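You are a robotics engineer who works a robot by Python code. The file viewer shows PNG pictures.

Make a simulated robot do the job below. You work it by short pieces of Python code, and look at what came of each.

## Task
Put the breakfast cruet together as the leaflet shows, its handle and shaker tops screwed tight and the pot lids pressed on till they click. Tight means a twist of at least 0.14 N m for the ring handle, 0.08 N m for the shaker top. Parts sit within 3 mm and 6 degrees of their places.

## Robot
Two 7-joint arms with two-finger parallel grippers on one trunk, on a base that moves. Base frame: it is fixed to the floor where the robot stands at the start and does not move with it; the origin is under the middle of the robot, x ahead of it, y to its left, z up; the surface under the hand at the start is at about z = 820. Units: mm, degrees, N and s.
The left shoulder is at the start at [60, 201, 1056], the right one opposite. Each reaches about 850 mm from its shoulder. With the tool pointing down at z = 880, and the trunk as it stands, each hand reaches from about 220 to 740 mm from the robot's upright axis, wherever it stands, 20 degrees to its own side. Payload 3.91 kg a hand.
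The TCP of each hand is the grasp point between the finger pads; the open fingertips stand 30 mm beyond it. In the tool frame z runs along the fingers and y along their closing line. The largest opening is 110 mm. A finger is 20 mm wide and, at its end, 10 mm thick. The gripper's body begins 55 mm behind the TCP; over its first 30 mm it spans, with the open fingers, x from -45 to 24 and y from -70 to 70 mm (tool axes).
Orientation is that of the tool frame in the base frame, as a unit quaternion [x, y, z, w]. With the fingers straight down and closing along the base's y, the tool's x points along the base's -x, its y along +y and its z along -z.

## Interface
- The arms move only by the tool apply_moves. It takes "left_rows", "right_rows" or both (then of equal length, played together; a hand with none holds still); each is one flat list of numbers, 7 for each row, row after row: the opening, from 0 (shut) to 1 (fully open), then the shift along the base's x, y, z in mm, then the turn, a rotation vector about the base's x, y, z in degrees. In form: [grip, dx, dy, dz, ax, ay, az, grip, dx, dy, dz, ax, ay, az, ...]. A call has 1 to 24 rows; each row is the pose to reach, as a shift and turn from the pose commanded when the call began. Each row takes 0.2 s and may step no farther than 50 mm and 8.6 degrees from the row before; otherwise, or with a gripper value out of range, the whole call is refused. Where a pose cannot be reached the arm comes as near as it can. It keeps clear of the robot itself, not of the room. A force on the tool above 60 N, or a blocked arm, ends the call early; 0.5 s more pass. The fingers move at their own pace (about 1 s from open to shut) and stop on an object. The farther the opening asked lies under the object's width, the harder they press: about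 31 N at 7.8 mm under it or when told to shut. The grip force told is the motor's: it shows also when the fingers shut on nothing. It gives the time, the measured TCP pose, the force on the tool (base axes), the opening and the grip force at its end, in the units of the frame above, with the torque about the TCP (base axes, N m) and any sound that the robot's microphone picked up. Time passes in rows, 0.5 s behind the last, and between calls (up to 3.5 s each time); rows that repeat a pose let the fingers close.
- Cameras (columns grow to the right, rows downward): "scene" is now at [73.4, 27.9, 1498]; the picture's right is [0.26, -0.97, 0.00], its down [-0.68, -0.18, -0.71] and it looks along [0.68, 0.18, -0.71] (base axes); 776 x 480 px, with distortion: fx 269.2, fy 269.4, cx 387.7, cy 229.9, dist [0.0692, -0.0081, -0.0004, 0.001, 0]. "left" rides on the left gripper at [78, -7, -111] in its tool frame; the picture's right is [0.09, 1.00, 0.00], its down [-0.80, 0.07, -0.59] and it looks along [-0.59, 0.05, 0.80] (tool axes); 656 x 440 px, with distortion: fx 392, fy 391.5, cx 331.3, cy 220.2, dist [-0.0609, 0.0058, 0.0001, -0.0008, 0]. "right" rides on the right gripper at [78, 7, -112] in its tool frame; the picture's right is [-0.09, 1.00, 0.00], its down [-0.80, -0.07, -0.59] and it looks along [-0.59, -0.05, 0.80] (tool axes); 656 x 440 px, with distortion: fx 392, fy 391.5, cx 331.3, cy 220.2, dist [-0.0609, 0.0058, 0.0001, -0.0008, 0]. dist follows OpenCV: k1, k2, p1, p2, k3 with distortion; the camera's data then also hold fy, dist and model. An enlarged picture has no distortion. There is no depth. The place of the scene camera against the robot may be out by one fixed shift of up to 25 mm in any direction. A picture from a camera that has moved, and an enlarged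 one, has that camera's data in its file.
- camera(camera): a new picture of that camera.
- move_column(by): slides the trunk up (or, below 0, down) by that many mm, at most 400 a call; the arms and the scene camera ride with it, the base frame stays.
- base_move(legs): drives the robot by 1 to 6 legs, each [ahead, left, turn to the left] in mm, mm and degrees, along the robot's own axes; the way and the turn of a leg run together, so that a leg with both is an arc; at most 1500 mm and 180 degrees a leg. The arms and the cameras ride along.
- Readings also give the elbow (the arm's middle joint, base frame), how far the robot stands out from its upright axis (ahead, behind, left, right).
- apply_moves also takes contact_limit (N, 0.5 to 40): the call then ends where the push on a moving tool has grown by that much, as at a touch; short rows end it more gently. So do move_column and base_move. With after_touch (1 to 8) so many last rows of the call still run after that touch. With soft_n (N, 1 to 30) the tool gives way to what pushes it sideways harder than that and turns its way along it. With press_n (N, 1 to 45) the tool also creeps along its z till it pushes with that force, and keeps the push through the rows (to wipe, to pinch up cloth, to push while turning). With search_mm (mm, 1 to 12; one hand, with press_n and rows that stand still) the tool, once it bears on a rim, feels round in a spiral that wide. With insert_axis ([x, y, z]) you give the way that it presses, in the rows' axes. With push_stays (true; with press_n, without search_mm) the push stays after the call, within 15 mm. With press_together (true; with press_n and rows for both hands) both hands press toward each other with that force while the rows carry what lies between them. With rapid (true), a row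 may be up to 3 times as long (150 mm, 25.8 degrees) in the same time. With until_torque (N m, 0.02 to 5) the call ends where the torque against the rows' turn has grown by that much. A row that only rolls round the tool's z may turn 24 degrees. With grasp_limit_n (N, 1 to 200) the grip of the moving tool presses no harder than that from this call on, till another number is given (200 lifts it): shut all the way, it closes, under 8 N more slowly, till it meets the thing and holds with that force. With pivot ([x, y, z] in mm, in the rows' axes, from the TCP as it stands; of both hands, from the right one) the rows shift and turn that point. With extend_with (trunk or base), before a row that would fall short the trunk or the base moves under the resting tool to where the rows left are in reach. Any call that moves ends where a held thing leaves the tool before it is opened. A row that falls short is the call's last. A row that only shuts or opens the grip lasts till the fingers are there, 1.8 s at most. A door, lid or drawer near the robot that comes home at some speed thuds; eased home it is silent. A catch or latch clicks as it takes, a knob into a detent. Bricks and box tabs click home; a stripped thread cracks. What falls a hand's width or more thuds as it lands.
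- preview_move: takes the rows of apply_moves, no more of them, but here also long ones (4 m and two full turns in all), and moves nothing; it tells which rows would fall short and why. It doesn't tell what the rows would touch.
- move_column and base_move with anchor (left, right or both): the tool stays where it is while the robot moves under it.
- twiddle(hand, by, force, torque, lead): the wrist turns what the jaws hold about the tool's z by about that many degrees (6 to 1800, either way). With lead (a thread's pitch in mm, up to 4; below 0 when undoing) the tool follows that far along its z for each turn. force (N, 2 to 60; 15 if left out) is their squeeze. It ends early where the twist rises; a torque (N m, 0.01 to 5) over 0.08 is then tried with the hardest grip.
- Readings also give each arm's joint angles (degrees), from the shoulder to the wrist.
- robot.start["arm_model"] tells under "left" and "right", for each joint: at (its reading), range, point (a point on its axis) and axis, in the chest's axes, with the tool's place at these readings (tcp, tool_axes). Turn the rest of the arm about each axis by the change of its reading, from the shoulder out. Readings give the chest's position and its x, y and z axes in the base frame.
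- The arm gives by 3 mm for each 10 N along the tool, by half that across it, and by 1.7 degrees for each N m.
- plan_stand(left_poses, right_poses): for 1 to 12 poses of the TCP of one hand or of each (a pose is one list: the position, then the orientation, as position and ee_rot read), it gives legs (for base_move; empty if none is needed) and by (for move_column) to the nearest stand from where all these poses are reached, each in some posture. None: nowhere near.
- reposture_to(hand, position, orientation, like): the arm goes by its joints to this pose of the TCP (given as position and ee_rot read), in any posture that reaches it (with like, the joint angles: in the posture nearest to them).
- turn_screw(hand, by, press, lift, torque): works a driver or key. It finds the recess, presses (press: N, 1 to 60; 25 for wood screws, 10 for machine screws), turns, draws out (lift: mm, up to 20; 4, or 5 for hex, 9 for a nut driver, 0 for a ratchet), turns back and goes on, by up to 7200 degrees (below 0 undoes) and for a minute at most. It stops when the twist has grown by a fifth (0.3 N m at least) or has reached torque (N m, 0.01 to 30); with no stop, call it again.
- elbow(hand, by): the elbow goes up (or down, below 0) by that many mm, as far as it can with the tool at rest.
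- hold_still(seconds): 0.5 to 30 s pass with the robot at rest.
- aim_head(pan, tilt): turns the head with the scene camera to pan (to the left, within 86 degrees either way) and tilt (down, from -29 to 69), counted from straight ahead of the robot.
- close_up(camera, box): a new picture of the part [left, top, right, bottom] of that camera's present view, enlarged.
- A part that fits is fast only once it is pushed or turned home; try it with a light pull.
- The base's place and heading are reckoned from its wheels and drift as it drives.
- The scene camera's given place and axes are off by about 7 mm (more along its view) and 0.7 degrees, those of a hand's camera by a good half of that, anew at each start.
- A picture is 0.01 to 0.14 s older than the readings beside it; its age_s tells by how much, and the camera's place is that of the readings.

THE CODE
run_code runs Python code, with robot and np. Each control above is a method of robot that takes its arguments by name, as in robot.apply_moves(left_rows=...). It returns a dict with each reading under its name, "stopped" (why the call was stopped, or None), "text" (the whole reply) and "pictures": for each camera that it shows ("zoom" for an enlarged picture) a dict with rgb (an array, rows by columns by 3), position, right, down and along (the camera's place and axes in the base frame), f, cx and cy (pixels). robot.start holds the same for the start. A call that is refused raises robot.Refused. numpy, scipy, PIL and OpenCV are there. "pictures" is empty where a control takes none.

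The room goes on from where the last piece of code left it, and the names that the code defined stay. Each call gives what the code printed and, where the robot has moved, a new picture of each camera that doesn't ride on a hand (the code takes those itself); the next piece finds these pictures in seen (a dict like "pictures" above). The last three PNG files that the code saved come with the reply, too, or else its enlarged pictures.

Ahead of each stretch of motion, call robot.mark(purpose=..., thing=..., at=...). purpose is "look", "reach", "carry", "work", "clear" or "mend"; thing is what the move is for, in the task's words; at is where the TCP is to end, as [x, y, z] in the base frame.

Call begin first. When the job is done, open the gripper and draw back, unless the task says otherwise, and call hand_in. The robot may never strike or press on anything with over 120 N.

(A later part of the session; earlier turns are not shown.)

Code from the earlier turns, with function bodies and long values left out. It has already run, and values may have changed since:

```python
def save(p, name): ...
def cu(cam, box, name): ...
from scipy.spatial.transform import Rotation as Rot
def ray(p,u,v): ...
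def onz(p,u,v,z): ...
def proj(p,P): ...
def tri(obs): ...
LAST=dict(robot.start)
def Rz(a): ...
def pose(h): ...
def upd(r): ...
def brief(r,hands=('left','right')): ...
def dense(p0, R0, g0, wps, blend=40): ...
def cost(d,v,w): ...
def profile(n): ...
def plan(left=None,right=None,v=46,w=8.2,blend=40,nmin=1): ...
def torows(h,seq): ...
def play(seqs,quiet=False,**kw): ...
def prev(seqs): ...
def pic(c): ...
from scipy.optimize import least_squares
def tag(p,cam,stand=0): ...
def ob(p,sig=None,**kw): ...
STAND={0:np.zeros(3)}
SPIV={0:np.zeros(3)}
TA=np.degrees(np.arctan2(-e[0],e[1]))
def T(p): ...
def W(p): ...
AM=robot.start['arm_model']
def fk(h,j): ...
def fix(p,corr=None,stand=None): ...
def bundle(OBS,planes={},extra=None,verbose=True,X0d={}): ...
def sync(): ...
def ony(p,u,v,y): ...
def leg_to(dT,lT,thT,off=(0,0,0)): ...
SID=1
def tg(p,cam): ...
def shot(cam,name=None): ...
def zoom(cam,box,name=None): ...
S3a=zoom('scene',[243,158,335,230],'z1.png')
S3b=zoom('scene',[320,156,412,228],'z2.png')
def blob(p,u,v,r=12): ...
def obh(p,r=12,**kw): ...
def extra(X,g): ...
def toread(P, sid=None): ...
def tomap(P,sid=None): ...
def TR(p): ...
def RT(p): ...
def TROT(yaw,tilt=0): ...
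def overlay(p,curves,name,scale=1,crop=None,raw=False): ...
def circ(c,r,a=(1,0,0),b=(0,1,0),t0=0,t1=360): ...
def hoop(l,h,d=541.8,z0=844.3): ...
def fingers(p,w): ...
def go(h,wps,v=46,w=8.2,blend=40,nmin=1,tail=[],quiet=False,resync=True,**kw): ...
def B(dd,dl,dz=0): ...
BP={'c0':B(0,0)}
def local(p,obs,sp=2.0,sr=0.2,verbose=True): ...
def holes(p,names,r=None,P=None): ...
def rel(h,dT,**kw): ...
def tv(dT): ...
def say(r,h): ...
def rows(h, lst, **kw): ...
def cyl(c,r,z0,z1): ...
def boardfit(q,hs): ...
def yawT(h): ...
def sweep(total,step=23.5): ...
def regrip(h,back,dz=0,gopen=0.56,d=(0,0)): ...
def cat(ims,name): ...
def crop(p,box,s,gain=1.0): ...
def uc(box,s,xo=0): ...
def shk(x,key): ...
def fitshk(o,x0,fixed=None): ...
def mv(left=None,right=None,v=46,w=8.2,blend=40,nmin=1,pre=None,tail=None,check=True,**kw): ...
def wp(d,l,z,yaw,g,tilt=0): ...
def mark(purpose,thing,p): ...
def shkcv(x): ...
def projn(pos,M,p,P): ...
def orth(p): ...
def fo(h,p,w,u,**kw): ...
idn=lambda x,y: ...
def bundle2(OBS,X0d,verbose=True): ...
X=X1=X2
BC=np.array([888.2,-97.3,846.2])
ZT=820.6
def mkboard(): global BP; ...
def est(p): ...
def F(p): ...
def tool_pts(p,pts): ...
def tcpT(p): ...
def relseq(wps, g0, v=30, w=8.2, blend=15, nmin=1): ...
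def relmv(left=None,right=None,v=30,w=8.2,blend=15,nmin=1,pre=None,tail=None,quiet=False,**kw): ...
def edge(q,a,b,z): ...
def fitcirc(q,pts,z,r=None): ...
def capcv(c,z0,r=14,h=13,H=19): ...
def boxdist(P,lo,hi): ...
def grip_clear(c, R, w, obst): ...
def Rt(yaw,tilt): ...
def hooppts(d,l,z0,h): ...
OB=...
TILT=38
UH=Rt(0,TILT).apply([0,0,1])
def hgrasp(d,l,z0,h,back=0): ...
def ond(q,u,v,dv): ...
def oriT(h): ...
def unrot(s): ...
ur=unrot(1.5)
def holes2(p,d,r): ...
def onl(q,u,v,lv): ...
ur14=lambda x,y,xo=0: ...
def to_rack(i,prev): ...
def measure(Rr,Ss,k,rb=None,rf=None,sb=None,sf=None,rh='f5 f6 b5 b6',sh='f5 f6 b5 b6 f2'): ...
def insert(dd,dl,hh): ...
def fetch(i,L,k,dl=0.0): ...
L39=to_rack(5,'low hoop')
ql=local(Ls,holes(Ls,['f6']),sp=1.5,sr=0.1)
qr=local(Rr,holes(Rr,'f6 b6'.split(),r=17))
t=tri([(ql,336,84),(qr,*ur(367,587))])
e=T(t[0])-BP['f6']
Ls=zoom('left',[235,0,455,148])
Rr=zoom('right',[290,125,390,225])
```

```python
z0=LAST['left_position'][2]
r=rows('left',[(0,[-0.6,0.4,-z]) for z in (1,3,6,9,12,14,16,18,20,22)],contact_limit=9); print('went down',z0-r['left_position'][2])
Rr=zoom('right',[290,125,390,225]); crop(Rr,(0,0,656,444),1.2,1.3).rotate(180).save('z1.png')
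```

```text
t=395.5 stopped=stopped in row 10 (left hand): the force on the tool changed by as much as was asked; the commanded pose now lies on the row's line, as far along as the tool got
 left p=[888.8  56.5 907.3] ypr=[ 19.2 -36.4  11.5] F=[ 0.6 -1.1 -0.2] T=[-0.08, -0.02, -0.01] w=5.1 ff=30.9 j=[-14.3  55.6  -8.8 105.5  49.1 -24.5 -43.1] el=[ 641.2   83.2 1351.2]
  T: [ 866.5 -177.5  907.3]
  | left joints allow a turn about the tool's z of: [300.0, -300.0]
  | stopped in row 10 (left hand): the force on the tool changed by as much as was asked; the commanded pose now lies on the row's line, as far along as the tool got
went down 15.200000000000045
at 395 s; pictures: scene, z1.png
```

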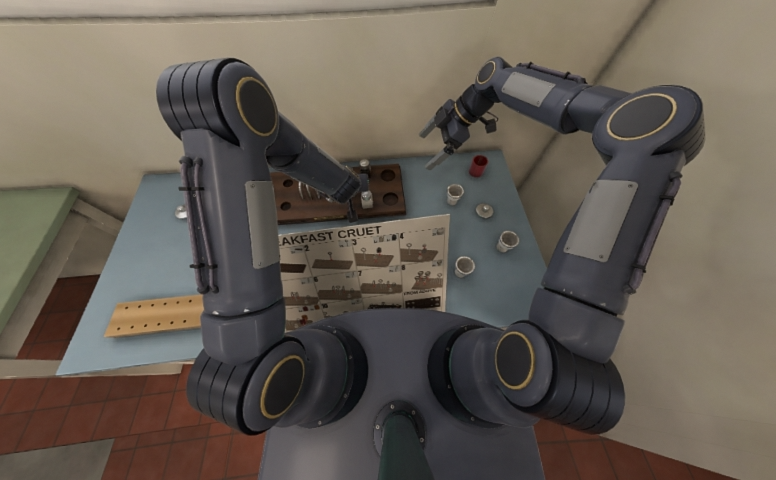

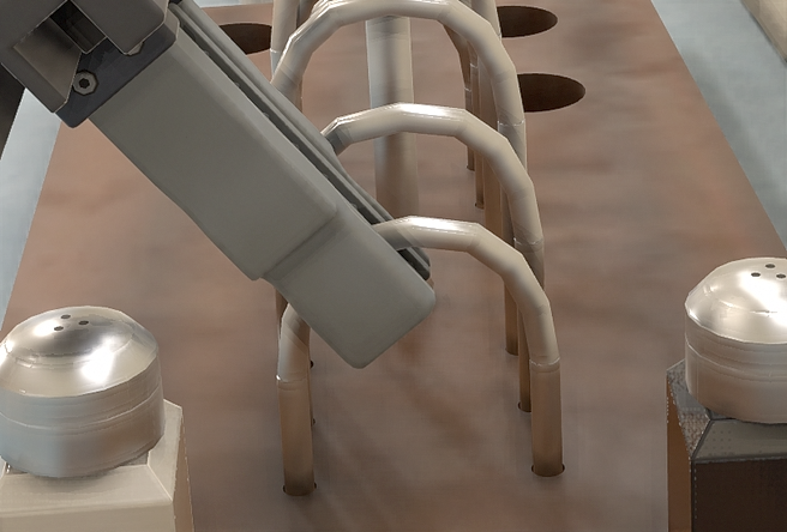

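```python
pl=RT(LAST['left_position']); pr=RT(LAST['right_position'])
mark('clear','low hoop',pl-UH*40)
r=rows('left',[(0.1,[0,0,0]),(0.1,-UH*10),(0.1,-UH*32)])
pl=RT(LAST['left_position']); cL=T(X['cupL']); c1=T(X['cupR1']); c2=T(X['cupR2']); c3=T(X['cupR3'])
mark('reach','egg cups',[cL[0],cL[1],887])
r=mv(left=[wp(*(pl-UH*45),0,0.15,TILT),wp(805,-40,1020,5,0.4,25),wp(850,210,1000,22,0.65,3),wp(cL[0],cL[1],940,25,0.65)],
     right=[wp(780,-490,1040,90,0.8,20),wp(600,-487,1010,90,0.65,8),wp(c1[0],c1[1]-7,940,90,0.65,8)],blend=55)
L40=zoom('left',[215,20,455,220],'z1.png'); R40=zoom('right',[200,20,440,220],'z2.png'); print(tcpT(L40),tcpT(R40))
```

```text
t=397.2 stopped=None
 left p=[869.9  52.  933.9] ypr=[ 19.3 -36.4  11.6] F=[ 0.6 -0.3  0.6] T=[0.0, 0.01, -0.01] w=10.9 ff=0.1 j=[-17.5  50.5 -10.2 110.4  52.  -24.2 -44.2] el=[ 621.5   79.4 1377.7]
  T: [ 847.  -176.9  933.9]
  | left joints allow a turn about the tool's z of: [300.0, -300.0]
t=401.2 stopped=None
 left p=[771.8 444.6 941. ] ypr=[40.1 -0.4  0. ] F=[0. 0. 0.] T=[0.02, -0.02, -0.01] w=71.9 ff=0.1 j=[  48.1   53.8   30.6   58.4  134.6  -67.2 -165.1] el=[ 506.5  321.8 1264.6]
  T: [855.4 227.7 941. ]
  | left joints allow a turn about the tool's z of: [10.0, -350.0]
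  | right joints allow a turn about the tool's z of: [340.0, -130.0]
  elbowT [ 567.2  178.8 1264.6] yawT 24.9
t=401.2 stopped=None
 right p=[ 699.4 -309.9  944. ] ypr=[104.9   2.    7.6] F=[-0.7  0.2  0.1] T=[-0.03, 0.03, 0.0] w=71.5 ff=0.1 j=[ 12.3  26.9   8.4 134.4 -42.2  24.3 -59.6] el=[ 624.1 -467.1 1421.1]
  T: [ 587.6 -481.4  944. ]
  | left joints allow a turn about the tool's z of: [10.0, -350.0]
  | right joints allow a turn about the tool's z of: [340.0, -130.0]
  elbowT [ 473.7 -613.3 1421.1] yawT 89.7
[856.1 227.9 941. ] [ 586.9 -480.9  944.3]
at 401 s; pictures: scene, z1.png, z2.png
```

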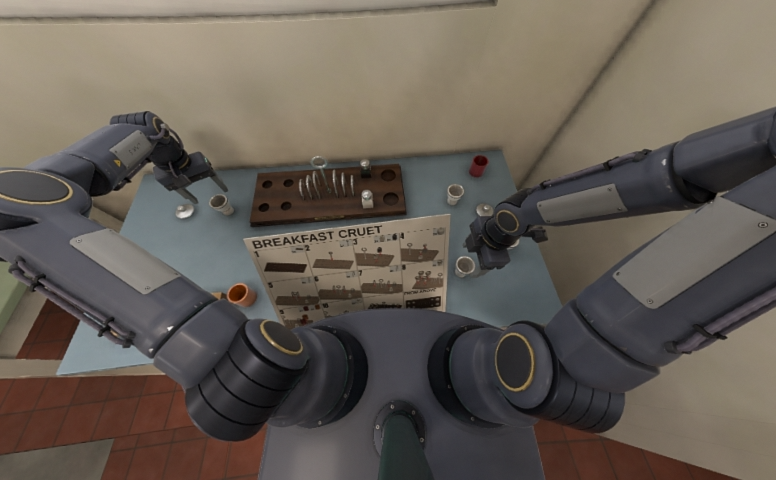

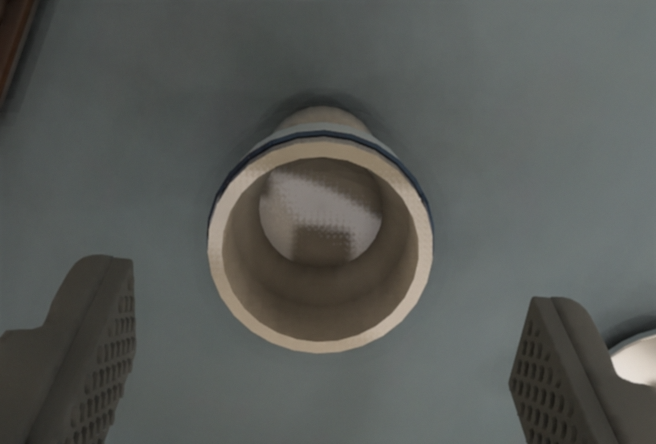

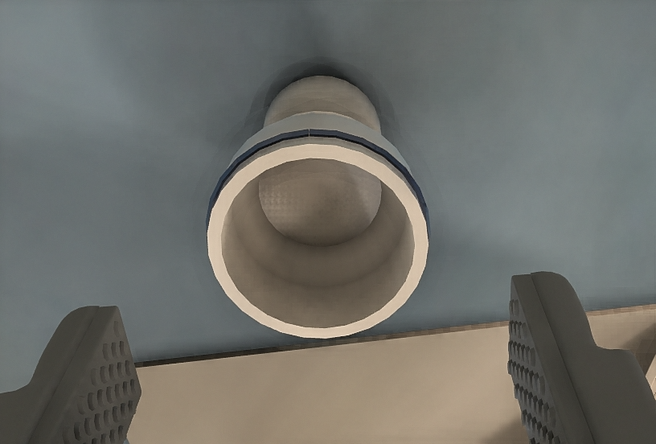

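```python
qL=F(L40); qR=F(R40)
rimL=[(207,250),(433,247),(320,139),(318,353)]; rimR=[(207,243),(428,240),(318,145),(318,339)]
for z in (875,877.4,880): print(z,fitcirc(qL,rimL,z),fitcirc(qR,rimR,z))
footL=[(322,106),(295,113),(350,114)]; footR=[(322,75),(290,85),(355,86),(270,108),(377,110)]
print(fitcirc(qL,footL,ZT,16),fitcirc(qR,footR,ZT),fitcirc(qR,footR,ZT,16))
cLf=fitcirc(qL,rimL,877.4)[0]; cRf=fitcirc(qR,rimR,877.4)[0]
def cupcv(c,z0): return [W(circ([c[0],c[1],z0+57],c[2])),W(circ([c[0],c[1],z0],16.2))]
cat([overlay(L40,cupcv(cLf,ZT),None,1.5,(170,60,470,380)),overlay(R40,cupcv(cRf,ZT),None,1.5,(170,60,470,380))],'z1.png')
print('hole radius',fitcirc(F(S3a),[(181,330),(253,326),(219,299),(215,358)],BC[2]),fitcirc(F(S3b),[(498,283),(605,281),(551,238),(552,326)],BC[2]))
```

```text
875 (array([859.2, 227.1,  25.3]), np.float64(0.13)) (array([ 588.4, -471.4,   25. ]), np.float64(0.01))
877.4 (array([858.2, 226.6,  24.9]), np.float64(0.13)) (array([ 588.1, -472.8,   24.6]), np.float64(0.01))
880 (array([857.2, 226. ,  24.5]), np.float64(0.13)) (array([ 587.9, -474.4,   24.3]), np.float64(0.01))
(array([858.2, 226.6,  16. ]), np.float64(0.1)) (array([ 587.7, -473.8,   15.8]), np.float64(0.17)) (array([ 587.7, -473.6,   16. ]), np.float64(0.18))
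hole radius (array([843.2, 105.4,  16.8]), np.float64(0.13)) (array([ 840.2, -295.4,   25.5]), np.float64(0.16))
at 401 s; pictures: z1.png
```

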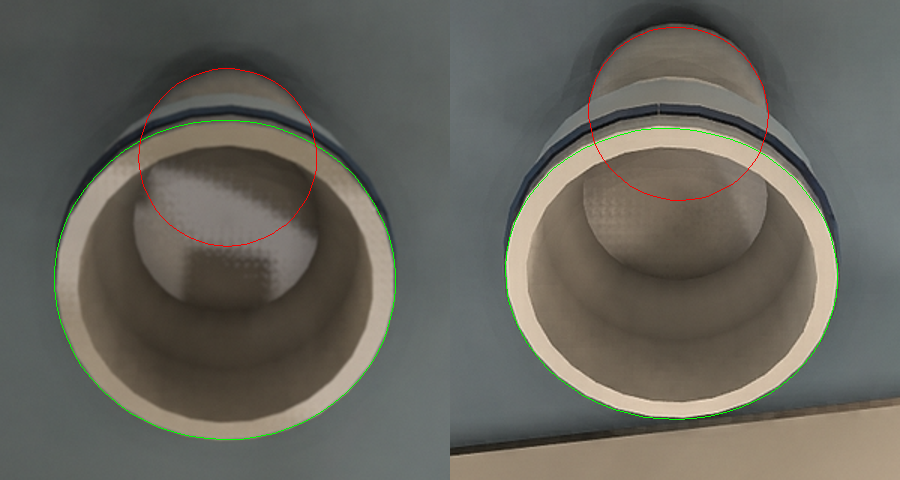

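```python
dl=np.array([858.2,226.6,887])-tcpT(L40); UR=Rt(90,8).apply([0,0,1])
dr=np.array([587.9,-473.4,872])-UR*15-tcpT(R40); print(dl,dr)
r=relmv(left=[(dl*[1,1,0.3],0,0.62),(dl,0,0.58)],right=[(dr+[0,-4,35],0,0.62),(dr,0,0.58)],v=24,tail=dict(left=0,right=0),grasp_limit_n=16)
L41=zoom('left',[215,60,455,260]); R41=zoom('right',[200,60,440,260]); print(tcpT(L41),tcpT(R41))
cat([L41i:=crop(L41,(130,0,530,444),1),crop(R41,(130,0,530,444),1)],'z3.png')
```

```text
[  2.1  -1.3 -54. ] [  1.    5.5 -57.4]
t=403.8 stopped=None
 left p=[775.5 443.5 885. ] ypr=[40.  -0.1 -0.1] F=[ 0.1 -0.6  0.9] T=[0.04, -0.03, -0.06] w=47.8 ff=14.0 j=[  48.4   59.7   29.6   57.   132.   -62.7 -164.2] el=[ 518.4  327.9 1232.1]
  T: [858.7 225.7 885. ]
  | left joints allow a turn about the tool's z of: [10.0, -350.0]
  | right joints allow a turn about the tool's z of: [340.0, -140.0]
t=403.8 stopped=None
 right p=[ 697.2 -304.7  887. ] ypr=[104.9   2.1   7.7] F=[0.3 0.4 0.3] T=[0.01, 0.03, 0.0] w=48.1 ff=15.1 j=[  3.7  39.5  -5.  133.1 -53.8  11.  -48.7] el=[ 680.  -420.8 1389.5]
  T: [ 586.8 -475.8  887. ]
  | left joints allow a turn about the tool's z of: [10.0, -350.0]
  | right joints allow a turn about the tool's z of: [340.0, -140.0]
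[858.  225.4 885.4] [ 586.7 -476.   887.4]
at 404 s; pictures: scene, z3.png
```

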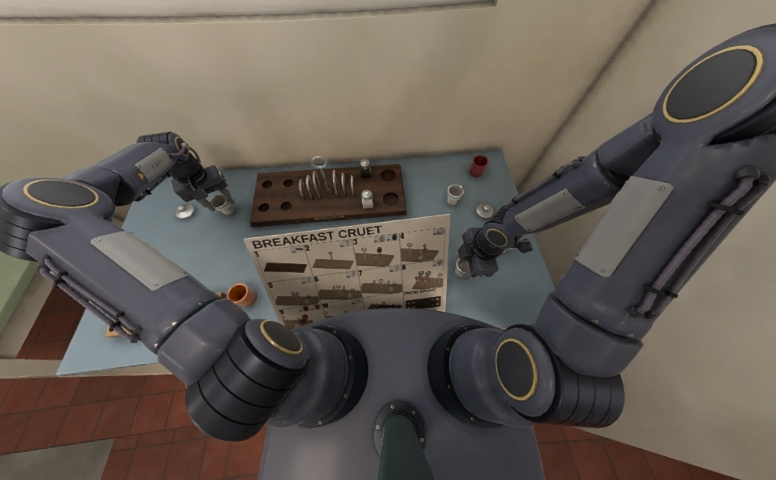

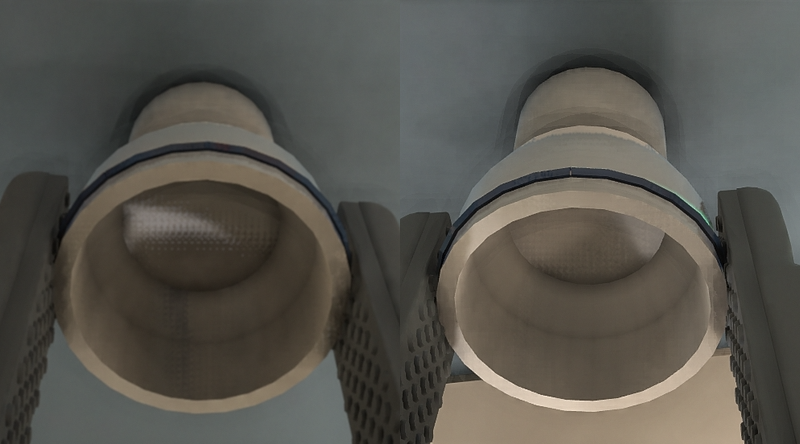

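```python
hzL=tcpT(L41)[2]-ZT; hzR=tcpT(R41)[2]-ZT
pl=RT(LAST['left_position']); pr=RT(LAST['right_position']); e2=BP['e2']
mark('carry','egg cup',[e2[0],e2[1],897])
r=mv(left=[wp(pl[0],pl[1],935,27,0),wp(e2[0]-6,e2[1]+10,940,40,0),wp(e2[0],e2[1],BC[2]+hzL+6,40,0)],
     right=[wp(pr[0],pr[1]-8,965,90,0,8),wp(690,-505,1030,90,0,8),wp(780,-480,1060,90,0,8)],blend=30)
L42=zoom('left',[245,40,425,175],'z1.png'); S42=zoom('scene',[245,160,305,205],'z2.png'); print(tcpT(L42))
```

```text
t=406.0 stopped=None
 left p=[878.3 347.7 915.4] ypr=[55.2  0.3 -0.2] F=[-0.1 -0.1 -0.9] T=[-0.02, 0.01, 0.02] w=47.9 ff=14.1 j=[  31.7   63.4   26.7   50.   133.8  -68.8 -138.4] el=[ 590.   278.9 1236. ]
  T: [932.7 106.3 915.4]
  | left joints allow a turn about the tool's z of: [40.0, -320.0]
  | right joints allow a turn about the tool's z of: [310.0, -120.0]
  elbowT [ 636.5  115.5 1236. ] yawT 40.0
t=406.0 stopped=None
 right p=[ 883.  -257.5 1058. ] ypr=[104.9   2.1   7.7] F=[ 0.7  1.2 -0.8] T=[-0.02, -0.01, -0.06] w=48.1 ff=15.4 j=[ 10.   34.6  21.   90.6 -27.1  61.8 -72.6] el=[ 660.8 -453.5 1395.7]
  T: [ 778.5 -479.  1058. ]
  | left joints allow a turn about the tool's z of: [40.0, -320.0]
  | right joints allow a turn about the tool's z of: [310.0, -120.0]
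  elbowT [ 512.7 -609.8 1395.7] yawT 89.7
[933.  106.  914.9]
at 406 s; pictures: scene, z1.png, z2.png
```

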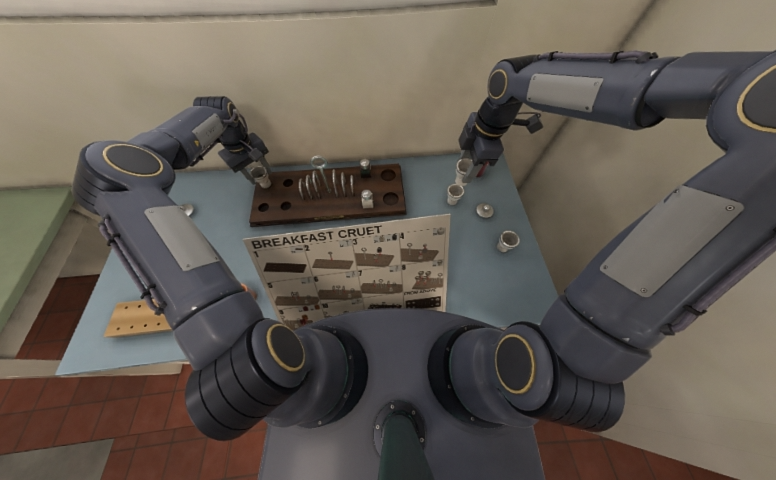

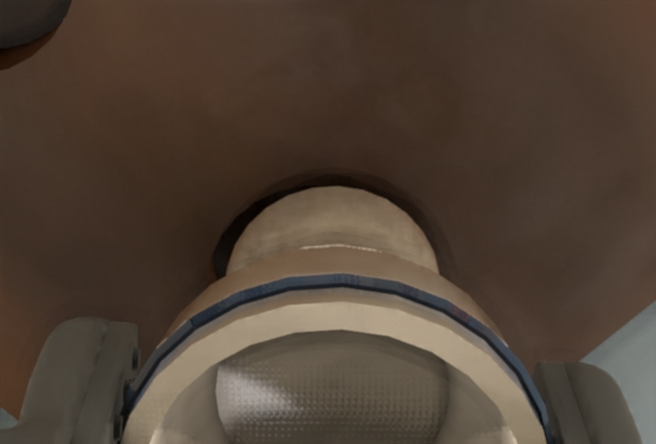

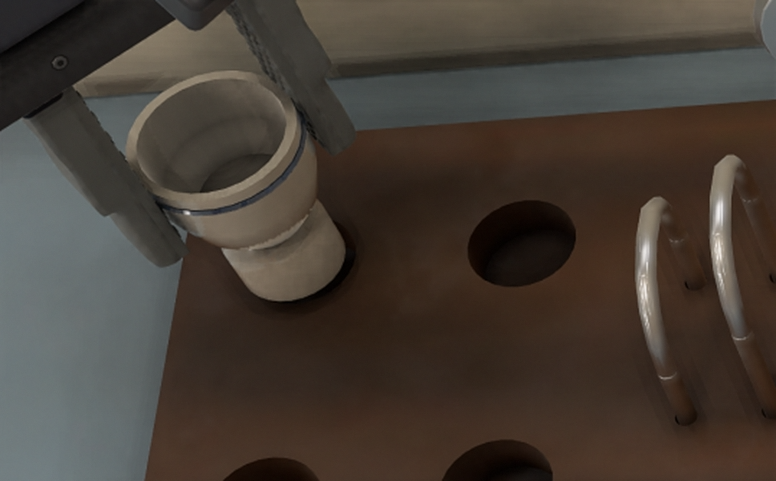

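```python
from scipy.ndimage import map_coordinates, gaussian_filter
def arcfit(q,c,r,z,sign,a0,a1,win=2.0,n=25,chan=None,free=False):
    # angles in table frame (deg); sign=+1: brighter outside, -1: darker outside
    im=gaussian_filter(np.log(q['rgb'].astype(float).mean(2) + 8) if chan is None else chan(q['rgb'].astype(float)),0.8)
    c=np.array(c[:2],float); pts=[]
    for it in range(2):
        pts=[]
        for a in np.radians(np.linspace(a0,a1,n)):
            rr=np.linspace(r-win,r+win,81); P=np.c_[c[0]+rr*np.cos(a),c[1]+rr*np.sin(a),np.full(81,z)]
            uv=proj(q,W(P)); 
            if uv.min()<0 or uv[:,0].max()>im.shape[1]-1 or uv[:,1].max()>im.shape[0]-1: continue
            g_=np.gradient(map_coordinates(im,[uv[:,1],uv[:,0]],order=1))*sign; k=np.argmax(g_); pts.append(P[k,:2])
        pts=np.array(pts)
        s=least_squares(lambda x:np.linalg.norm(pts-x[:2],axis=1)-(x[2] if free else r),np.r_[c,r] if free else c,loss='cauchy',f_scale=0.15); c=s.x[:2]; win=max(win*0.6,0.8)
    return s.x,float(np.median(np.abs(s.fun)).round(2)),pts
def showfit(q,fits,name,box=None,s=1.3,gain=1.8):
    q=dict(q); q['rgb']=(255*(q['rgb']/255.)**(1/gain)).astype(np.uint8); cv=[]
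    for c,r_,z in fits: cv.append(W(circ([c[0],c[1],z],r_)))
    return overlay(q,cv,name,s,box,raw=True)
def cupoff(L,hole,hz,yaw,dc=(0,0),rf=16.0,rh=16.7,span=55):
    q=F(L); tc=tcpT(L); zf=tc[2]-hz; a=yaw+180
    f=arcfit(q,tc[:2]+dc,rf,zf,-1,a-span,a+span,win=3.0); h=arcfit(q,hole,rh,BC[2],+1,a-span,a+span,win=3.0)
    print('foot',f[:2],'z',round(zf-BC[2],1),'hole',h[:2],'map',hole[:2],'shift',h[0]-f[0])
    showfit(q,[(f[0],rf,zf),(h[0],rh,BC[2])],'z1.png',(130,80,530,330),2.2); return h[0]-f[0],zf-BC[2]
d,hh=cupoff(L42,e2,hzL,40)
qs=F(S42); print('scene',arcfit(qs,tcpT(L42),16,BC[2]+hh,-1,150,260,win=3)[:2],arcfit(qs,e2,16.7,BC[2],1,170,270,win=2)[:2])
```

```text
foot (array([931.7, 105.4]), 0.03) z 4.0 hole (array([931.8, 106.1]), 0.33) map [933.3 105.7] shift [0.1 0.7]
scene (array([930.2, 105.1]), 0.06) (array([932.8, 104.6]), 0.1)
at 406 s; pictures: z1.png
```

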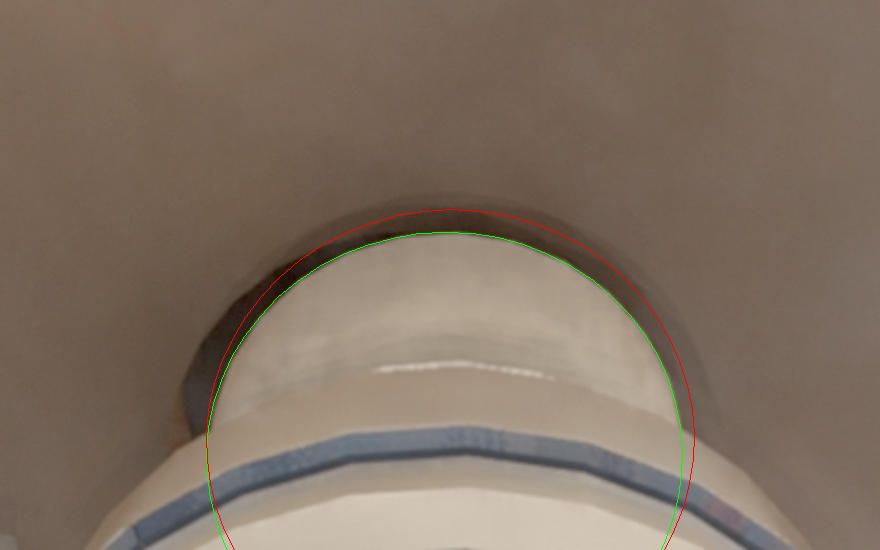

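```python
u=uc((130,80),2.2); q=F(L42)
def fitc(q,pts,z,r,c0):
    P=np.array([T(onz(q,a,b,z))[:2] for a,b in pts]); s=least_squares(lambda x:np.linalg.norm(P-x,axis=1)-r,np.array(c0[:2],float)); return s.x,np.abs(s.fun).max().round(2)
h=fitc(q,[u(*p) for p in [(183,395),(200,345),(240,292),(290,260),(345,239),(400,230)]],BC[2],16.7,e2); print(h)
d=h[0]-[931.7,105.4]; d=0.6*d+0.4*np.array([2.6,-0.5]); print(d)
z0=LAST['left_position'][2]
r=rows('left',[(0,[d[0],d[1],-z],0) for z in (0.5,2,4,7,10,13,16,18,20,22,24)],contact_limit=5); print('went down',z0-r['left_position'][2])
L43=zoom('left',[245,40,425,175]); crop(L43,(130,80,530,330),2.2,1.8).save('z1.png')
```

```text
(array([934.5, 105.2]), np.float64(0.23))
[ 2.7 -0.3]
t=408.9 stopped=stopped in row 11 (left hand): the force on the tool changed by as much as was asked; the commanded pose now lies on the row's line, as far along as the tool got
 left p=[881.7 348.4 897.9] ypr=[55.2  0.3 -0.3] F=[0.1 0.  0. ] T=[0.0, -0.04, 0.02] w=48.1 ff=14.5 j=[  31.6   66.    26.8   47.8  133.1  -68.3 -138.8] el=[ 599.9  279.  1222.2]
  T: [936.2 106.  897.9]
  | left joints allow a turn about the tool's z of: [30.0, -320.0]
  | stopped in row 11 (left hand): the force on the tool changed by as much as was asked; the commanded pose now lies on the row's line, as far along as the tool got
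went down 17.5
at 409 s; pictures: scene, z1.png
```

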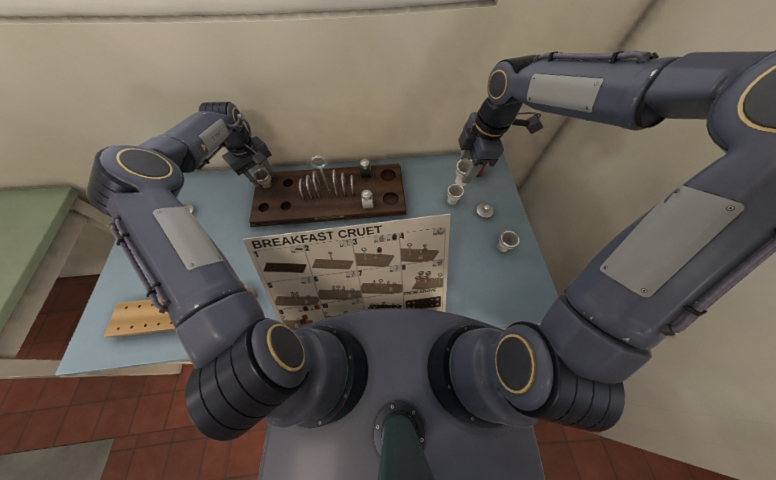

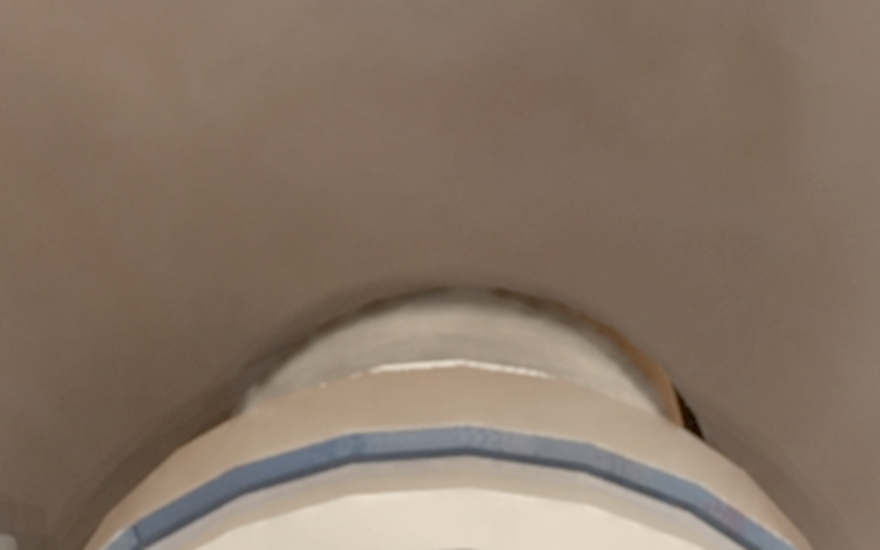

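```python
def chest(): return np.array(LAST['chest position']),np.array(LAST['chest axes']).T
def fkW(h,j):
    p,R,pts=fk(h,j); c,C=chest(); return C@p+c,C@R,pts@C.T+c
def ik(h,P,R,like):
    like=np.array(like,float)
    def f(j):
        p,M,_=fkW(h,j); return np.r_[p-P,np.degrees(Rot.from_matrix(M@R.as_matrix().T).as_rotvec())*3,(j-like)*0.01]
    rg=np.array(AM[h]['range']); s=least_squares(f,np.clip(like,rg[:,0]+1,rg[:,1]-1),bounds=(rg[:,0],rg[:,1])); return s.x,np.abs(s.fun[:6]).max()
Pk=TR([555,150,1120]); Rk=TROT(-30,15)
jk,err=ik('left',Pk,Rk,[30,15,-30,110,10,55,-90]); print(jk,err)
j0,_=ik('left',TR([900,150,1010]),TROT(40),LAST['left_joint angles']); print(j0)
for s in np.linspace(0,1,11):
    p,M,pts=fkW('left',j0+(jk-j0)*s); cam=p+M@[78,-7,-111]; print(round(s,1),'tip',RT(p+M@[0,0,30]),'cam',RT(cam),'wrist',RT(pts[5]),'elbow',RT(pts[3]))
```

```text
[ 32.8 -15.8 -18.  119.6  -3.1  56.5 -77.6] 0.0014253751987691396
[  36.    51.3   29.6   54.5  136.6  -75.7 -142.8]
0.0 tip [900. 150. 980.] cam [ 844.8   94.5 1121. ] wrist [ 900.1  150.  1215. ] elbow [ 598.2  135.4 1292.2]
0.1 tip [ 920.7  225.1 1019.6] cam [ 841.7  130.  1123.2] wrist [ 876.1  152.2 1238.6] elbow [ 577.2  131.5 1325.5]
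0.2 tip [ 937.6  278.5 1079. ] cam [ 835.9  168.  1137.7] wrist [ 847.9  157.1 1259.1] elbow [ 553.2  125.2 1356.3]
0.3 tip [ 947.5  303.1 1141.2] cam [ 825.1  199.9 1160.4] wrist [ 815.6  163.8 1276.9] elbow [ 526.5  116.5 1384.1]
0.4 tip [ 946.5  301.  1190. ] cam [ 806.5  221.1 1183.9] wrist [ 779.3  171.5 1292.4] elbow [ 497.4  105.6 1408.6]
0.5 tip [ 930.8  280.5 1214.8] cam [ 777.6  231.7 1201.8] wrist [ 739.3  178.9 1305.4] elbow [ 466.3   92.8 1429.3]
0.6 tip [ 896.7  251.7 1213.1] cam [ 736.4  234.  1210.9] wrist [ 696.   185.  1315.6] elbow [ 433.6   78.1 1446.1]
0.7 tip [ 841.4  222.2 1190. ] cam [ 681.8  230.8 1212. ] wrist [ 650.2  188.6 1322.4] elbow [ 399.9   61.8 1458.7]
0.8 tip [ 764.5  195.5 1155. ] cam [ 615.   223.5 1208.7] wrist [ 602.8  188.8 1325.4] elbow [ 365.4   44.2 1466.9]
0.9 tip [ 669.2  170.9 1119. ] cam [ 539.6  212.1 1205.8] wrist [ 555.3  184.9 1324. ] elbow [ 330.8   25.4 1470.6]
1.0 tip [ 561.7  146.1 1091. ] cam [ 461.4  196.  1207. ] wrist [ 509.   176.4 1318. ] elbow [ 296.5    5.7 1469.8]
at 409 s; pictures: none, as the robot has not moved
```

```python
pl=RT(LAST['left_position'])
mark('clear','egg cup',[900,150,1010])
r=mv(left=[wp(pl[0],pl[1],950,40,0.6),wp(900,150,1010,40,0.65)],pre=dict(left=0.58),blend=25)
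Pk=TR([560,160,1100]); Rk=TROT(-30,15); jk,err=ik('left',Pk,Rk,[35,-5,-12,118,0,52,-78]); print(jk)
mark('reach','orange pot',[567,124,880])
r=upd(robot.reposture_to(hand='left',position=[float(v) for v in Pk],orientation=[float(v) for v in Rk.as_quat()],like=[float(v) for v in jk])); sync(); say(r,'left')
```

```text
t=411.3 stopped=None
 left p=[ 831.   378.8 1012.1] ypr=[55.3 -0.1  0.3] F=[-0.7  0.8 -0.2] T=[-0.01, 0.01, 0.01] w=71.4 ff=0.1 j=[  37.2   50.    31.2   57.2  135.5  -74.9 -141.4] el=[ 538.   287.6 1298.1]
  T: [ 895.2  148.7 1012.1]
  | left joints allow a turn about the tool's z of: [30.0, -320.0]
  elbowT [ 588.6  137.5 1298.1] yawT 40.1
[ 37.8 -11.5 -16.4 119.6   0.2  52.6 -82.3]
t=416.0 stopped=None
 left p=[ 506.7  302.4 1101.6] ypr=[-15.2 -14.3  -3.9] F=[-0.1 -0.2  0. ] T=[0.02, 0.0, 0.03] w=71.4 ff=0.1 j=[ 36.3 -11.8 -17.5 119.3  -0.5  53.2 -81.6] el=[ 307.    99.2 1471. ]
  T: [ 562.3  160.  1101.6]
at 416 s; pictures: scene
```

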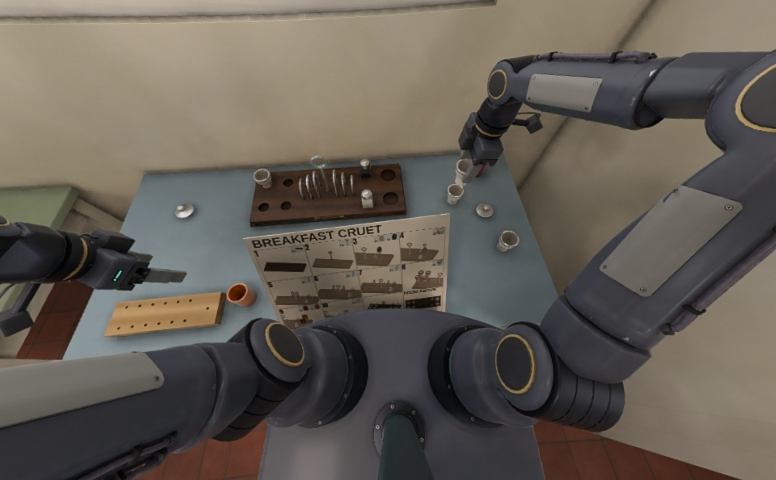

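```python
def here():
    x,y,h=LAST['robot x, y, heading']; return RT([x,y,0])[:2],h+STAND[SID][2]-TA
print(here())
def drive(dT,lT,thT):
    global SID
    x,y,h=LAST['robot x, y, heading']; tgt=TR([dT,lT,0]); dh=thT+TA-STAND[SID][2]-h
    v=Rz(-h-dh/2).apply(tgt-[x,y,0]); k=np.sinc(np.radians(dh)/2/np.pi); lg=[float(v[0]/k),float(v[1]/k),float(dh)]; print('leg',lg)
    r=upd(robot.base_move(legs=[lg])); sync(); brief(r)
    pv=np.array(list(LAST['robot x, y, heading'][:2])+[0.]); m=tomap(pv); a=STAND[SID][2]
    SID+=1; SPIV[SID]=pv; STAND[SID]=np.array([m[0]-pv[0],m[1]-pv[1],a]); print(r['stopped'],here()); return r
e4=BP['e4']
mark('carry','egg cup',[e4[0],e4[1],899])
r=drive(286,-15,5)
S44=zoom('scene',[330,140,550,250],'z1.png')
```

```text
(array([ 290.6, -263.5]), np.float64(-4.509756818177037))
leg [-3.563566333721411, 248.83844215164248, 9.509756818177035]
t=418.2 stopped=None
 left p=[ 355.   564.7 1102.5] ypr=[ -5.7 -14.8  -1.4] F=[ 0.9 -0.3  0.5] T=[-0.01, -0.03, -0.03] w=71.4 ff=0.0 j=[ 36.3 -11.9 -17.4 119.3  -0.6  53.2 -81.5] el=[ 194.   332.6 1470.9]
 right p=[ 819.    73.3 1057.6] ypr=[114.3   3.3   7.2] F=[-0.8 -0.3 -0.5] T=[0.0, 0.01, 0.0] w=48.1 ff=14.7 j=[ 10.   34.9  21.   90.3 -27.1  61.9 -72.7] el=[ 630.  -152.6 1395.2]
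None (array([283.5,  -8.4]), np.float64(4.3902431818229655))
at 418 s; pictures: scene, z1.png
```

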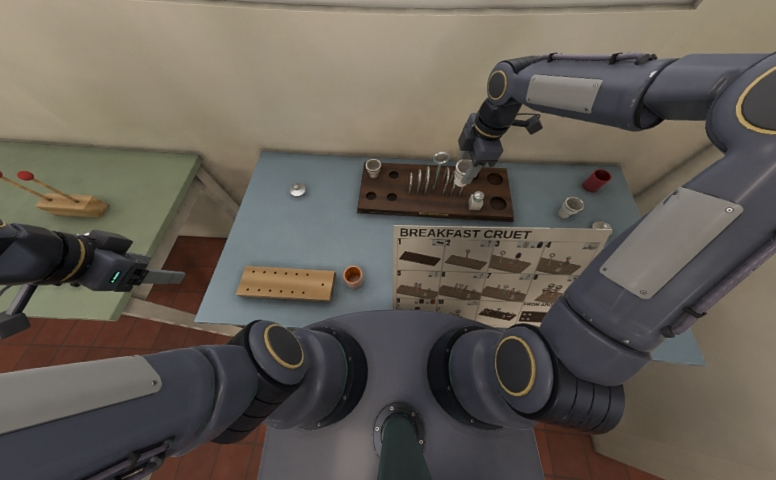

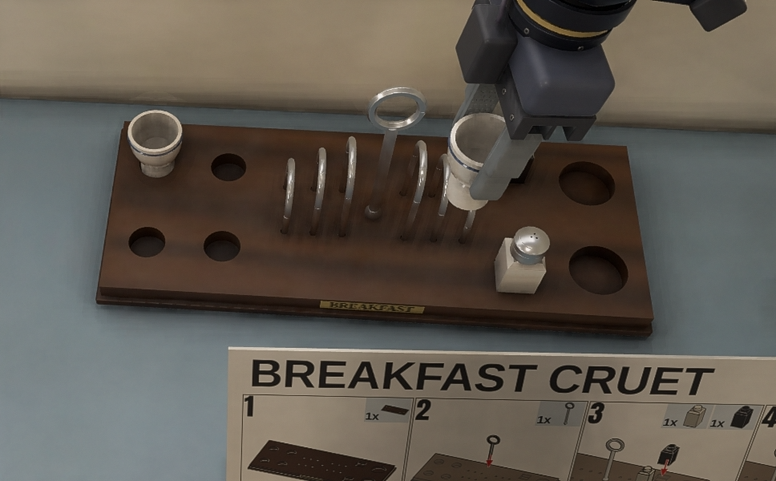

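```python
def relocate(S,seeds):
    for it in range(2):
        q=F(S); A=[];Bq=[]
        for n,uv in seeds.items():
            r_=25.5 if n[0]=='p' else 16.7
            c=T(onz(q,*uv,BC[2])); f=arcfit(q,c,r_,BC[2],1,0,345,win=2.5,n=36); A.append(W([*f[0],0])[:2]); Bq.append(W(BP[n])[:2])
        A=np.array(A);Bq=np.array(Bq); a=A-A.mean(0); b=Bq-Bq.mean(0); th=np.degrees(np.arctan2((a[:,0]*b[:,1]-a[:,1]*b[:,0]).sum(),(a*b).sum()))
        Z=Rz(th).as_matrix()[:2,:2]; res=(a@Z.T-b); pv=SPIV[SID][:2]+STAND[SID][:2]; new=Z@(pv-A.mean(0))+Bq.mean(0)
        STAND[SID]=np.array([*(new-SPIV[SID][:2]),STAND[SID][2]+th]); print('turn %.2f'%th,'shift',Bq.mean(0)-A.mean(0),'res',np.abs(res).max().round(2))
    print(STAND[SID],here())
relocate(S44,dict(e1=(146,241.5),e3=(222,245.5),e4=(228.5,166.5),pF=(598,270),pB=(587,183)))
pr=RT(LAST['right_position']); print(pr,oriT('right'))
offR=np.array([0,0,0.]); offR=tcpT(R41)-np.array([587.9,-473.4,ZT]); offR[0]=0; print(offR)
tgt=e4+offR+[0,0,6]
def simpath(h,poses):
    j=np.array(LAST[h+'_joint angles'])
    for P,R in poses:
        j,e=ik(h,P,R,j); pts=fkW(h,j)[2]; print(j,'err %.1f'%e,'elbow',RT(pts[3]),'wrist',RT(pts[5]))
wps=[wp(825,-20,1060,90,0,8),wp(tgt[0]-10,tgt[1]+5,1000,90,0,8),wp(*tgt,90,0,8)]
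simpath('right',[(w[0],w[1]) for w in wps])
OB2={'ring':OB['ring'],'stem':OB['stem'],'cup2':(circ(BP['e2']+[0,0,43],24),2)}
for k,h in zip((1,2,3),(54,70,86)): OB2['h%d'%k]=(hooppts(BC[0],BP['f%d'%k][1],BC[2],h),3)
print(grip_clear(e4+offR-[0,0,14],Rt(90,8),60,OB2))
```

```text
turn -0.08 shift [ 3.9 -5.5] res 0.62
turn 0.00 shift [ 0. -0.] res 0.61
[-2.4 -5.1 -0.1] (array([285.9, -14. ]), np.float64(4.30927128270705))
[ 805.7 -149.2 1057.6] [99.17, 7.89, 0.03]
[ 0.  -2.6 66.8]
[ -6.8  45.7  18.3  79.7 -27.8  62.8 -51. ] err 0.0 elbow [ 609.1 -241.2 1379.8] wrist [ 824.9  -48.6 1263. ]
[-11.5  70.1  16.8  44.7 -29.   71.7 -57.1] err 0.0 elbow [ 674.5 -161.4 1277.7] wrist [ 923.2   11.5 1203. ]
[ -8.9  78.3  15.7  42.1 -30.2  65.5 -59.1] err 0.0 elbow [ 689.7 -155.9 1229.8] wrist [ 933.2    6.5 1122. ]
{'ring': ('cam', 9.1), 'stem': ('cam', 18.6), 'cup2': ('tipm', 40.0), 'h1': ('midp', 38.8), 'h2': ('body', 54.0), 'h3': ('cam', 38.9)}
at 418 s; pictures: none, as the robot has not moved
```

```python
def cuptgt(hole,yaw,tilt,hz,up): 
    return hole+[0,0,51.4]-Rt(yaw,tilt).apply([0,0,1])*(hz-51.4)/np.cos(np.radians(tilt))+[0,0,up]
tgt=cuptgt(e4,102,8,hzR,7); print(tgt)
r=mv(right=[wp(830,-10,1055,97,0,8),wp(tgt[0]-4,tgt[1]+3,1000,102,0,8),wp(*tgt,102,0,8)],blend=50)
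R45=zoom('right',[225,45,405,180]); S45=zoom('scene',[355,145,425,210],'z2.png'); print(tcpT(R45)); crop(R45,(130,60,530,330),2.2,1.8).save('z1.png')
```

```text
[933.7  35.6 920. ]
t=421.0 stopped=None
 right p=[892.9 287.6 922.2] ypr=[116.8   3.8   7. ] F=[ 0.3  0.  -0.1] T=[-0.06, -0.01, 0.01] w=48.1 ff=14.8 j=[ -9.   79.3  17.7  39.2 -31.3  69.2 -70.9] el=[ 710.7   36.7 1220.7]
  T: [933.5  38.  922.2]
  | right joints allow a turn about the tool's z of: [260.0, -100.0]
  elbowT [ 691.6 -156.  1220.7] yawT 101.5
[932.8  37.4 922.9]
at 421 s; pictures: scene, z2.png, z1.png
```

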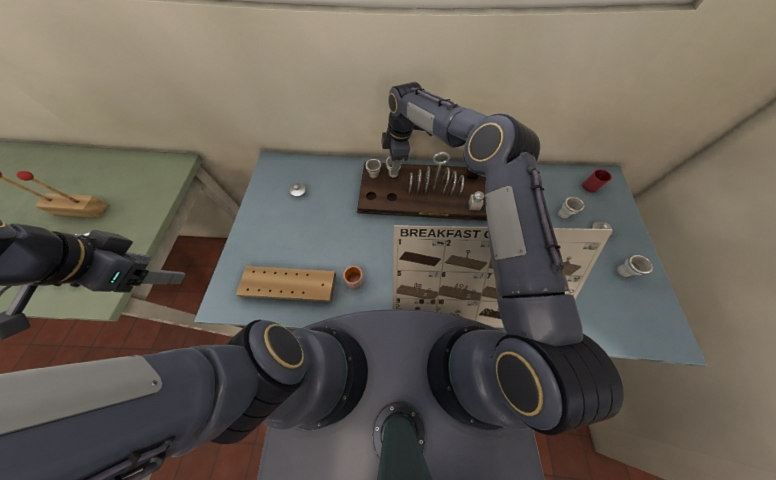

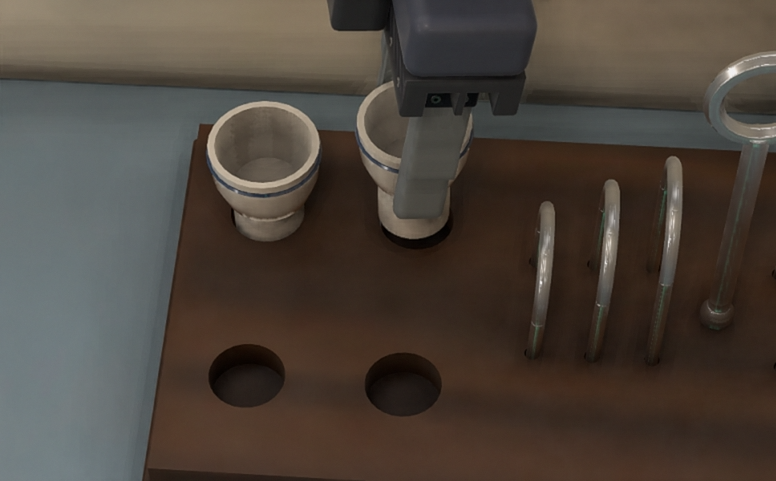

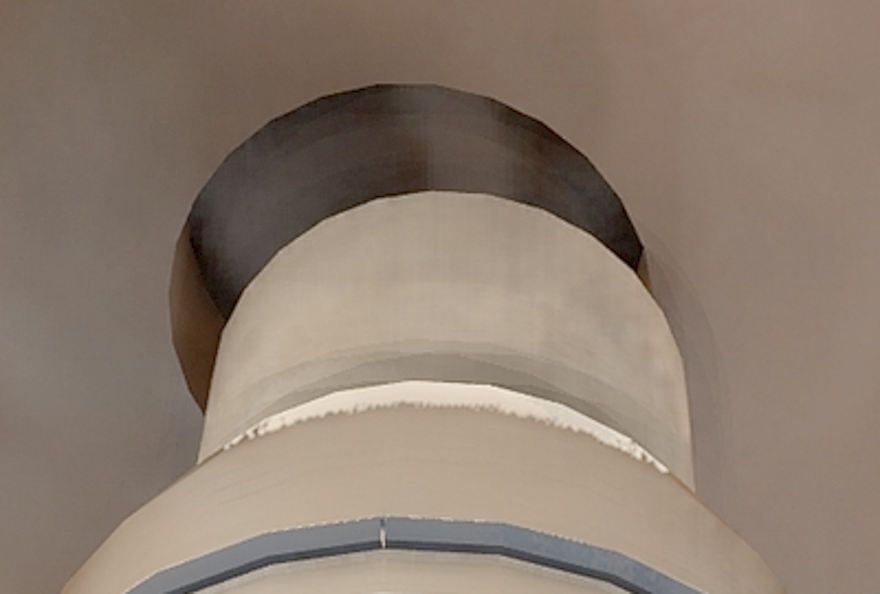

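```python
def offs(L,S,hole,hz,yaw,c0,rf=16.0,rh=16.7,span=60,sspan=(130,230),show=True,dz=(-3,0,3),sgn=-1,chan=None):
    q=F(L); qs=F(S); tc=tcpT(L); a=yaw+180; out=[]
    h=arcfit(q,hole,rh,BC[2],+1,a-span,a+span,win=3.0); hs=arcfit(qs,hole,rh,BC[2],+1,*sspan,win=2.0)
    print('hole hand',h[:2],'scene',hs[:2],'map',hole[:2])
    for e in dz:
        zf=tc[2]-hz+e
        f=arcfit(q,c0,rf,zf,sgn,a-span,a+span,win=4.0,chan=chan); fs=arcfit(qs,c0,rf,zf,sgn,*sspan,win=4.0,chan=chan)
        print('z %.1f'%(zf-BC[2]),'hand shift',h[0]-f[0],f[1],'scene shift',hs[0]-fs[0],fs[1]); out.append((zf,f[0],fs[0]))
    zf,f,fs=out[len(out)//2]
    def bx(q,c,z,m):
        uv=proj(q,W([c[0],c[1],z]))[0]; k=q['f']/np.linalg.norm(W([c[0],c[1],z])-q['position'])*m; return tuple(int(v) for v in(uv[0]-k,uv[1]-k,uv[0]+k,uv[1]+k))
    b1=bx(q,hole,BC[2],rh*1.5); b2=bx(qs,hole,BC[2],rh*1.5)
    cat([showfit(q,[(f,rf,zf),(h[0],rh,BC[2])],None,b1,500/(b1[2]-b1[0])),showfit(qs,[(fs,rf,zf),(hs[0],rh,BC[2])],None,b2,500/(b2[2]-b2[0]))],'z1.png')
offs(R45,S45,e4,hzR,102,e4[:2]+[-1,2])
```

```text
hole hand (array([934.9,  37.8]), 0.04) scene (array([933. ,  37.3]), 0.05) map [933.3  37.7]
z 6.9 hand shift [ 3.  -2.9] 0.04 scene shift [ 0.6 -1.4] 0.07
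z 9.9 hand shift [ 2.9 -1.6] 0.05 scene shift [ 3.  -1.3] 0.08
z 12.9 hand shift [ 2.8 -0.2] 0.05 scene shift [ 5.4 -1.2] 0.06
at 421 s; pictures: z1.png
```

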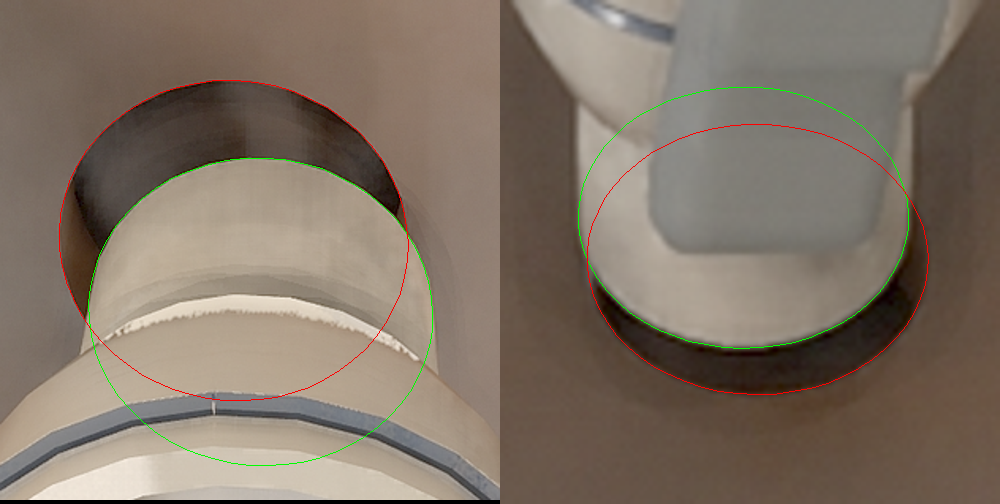

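```python
def lower(h,d,hh,depth=14,lim=5):
    z0=LAST[h+'_position'][2]
    zs=[min(2,hh/3),hh*0.55,hh-1]+list(hh+np.array([1.5,4.5,8,11,13,15,17,19,21]))
    r=rows(h,[(0,[d[0],d[1],-z],0) for z in zs],contact_limit=lim); dn=z0-r[h+'_position'][2]; print('went down %.1f, depth %.1f'%(dn,dn-hh)); return dn-hh
dep=lower('right',(2.9,-1.4),9.9)
R46=zoom('right',[225,45,405,180]); crop(R46,(130,60,530,330),2.2,1.8).save('z1.png')
```

```text
t=423.9 stopped=stopped in row 12 (right hand): the force on the tool changed by as much as was asked; the commanded pose now lies on the row's line, as far along as the tool got
 right p=[895.3 285.7 898.6] ypr=[116.8   3.6   7.1] F=[-0.1 -0.3  0.2] T=[0.02, -0.02, 0.02] w=48.1 ff=14.8 j=[ -8.2  81.8  17.3  38.  -31.4  67.5 -71.7] el=[ 709.6   41.2 1210.1]
  T: [935.3  35.5 898.6]
  | right joints allow a turn about the tool's z of: [260.0, -100.0]
  | stopped in row 12 (right hand): the force on the tool changed by as much as was asked; the commanded pose now lies on the row's line, as far along as the tool got
went down 23.6, depth 13.7
at 424 s; pictures: scene, z1.png
```

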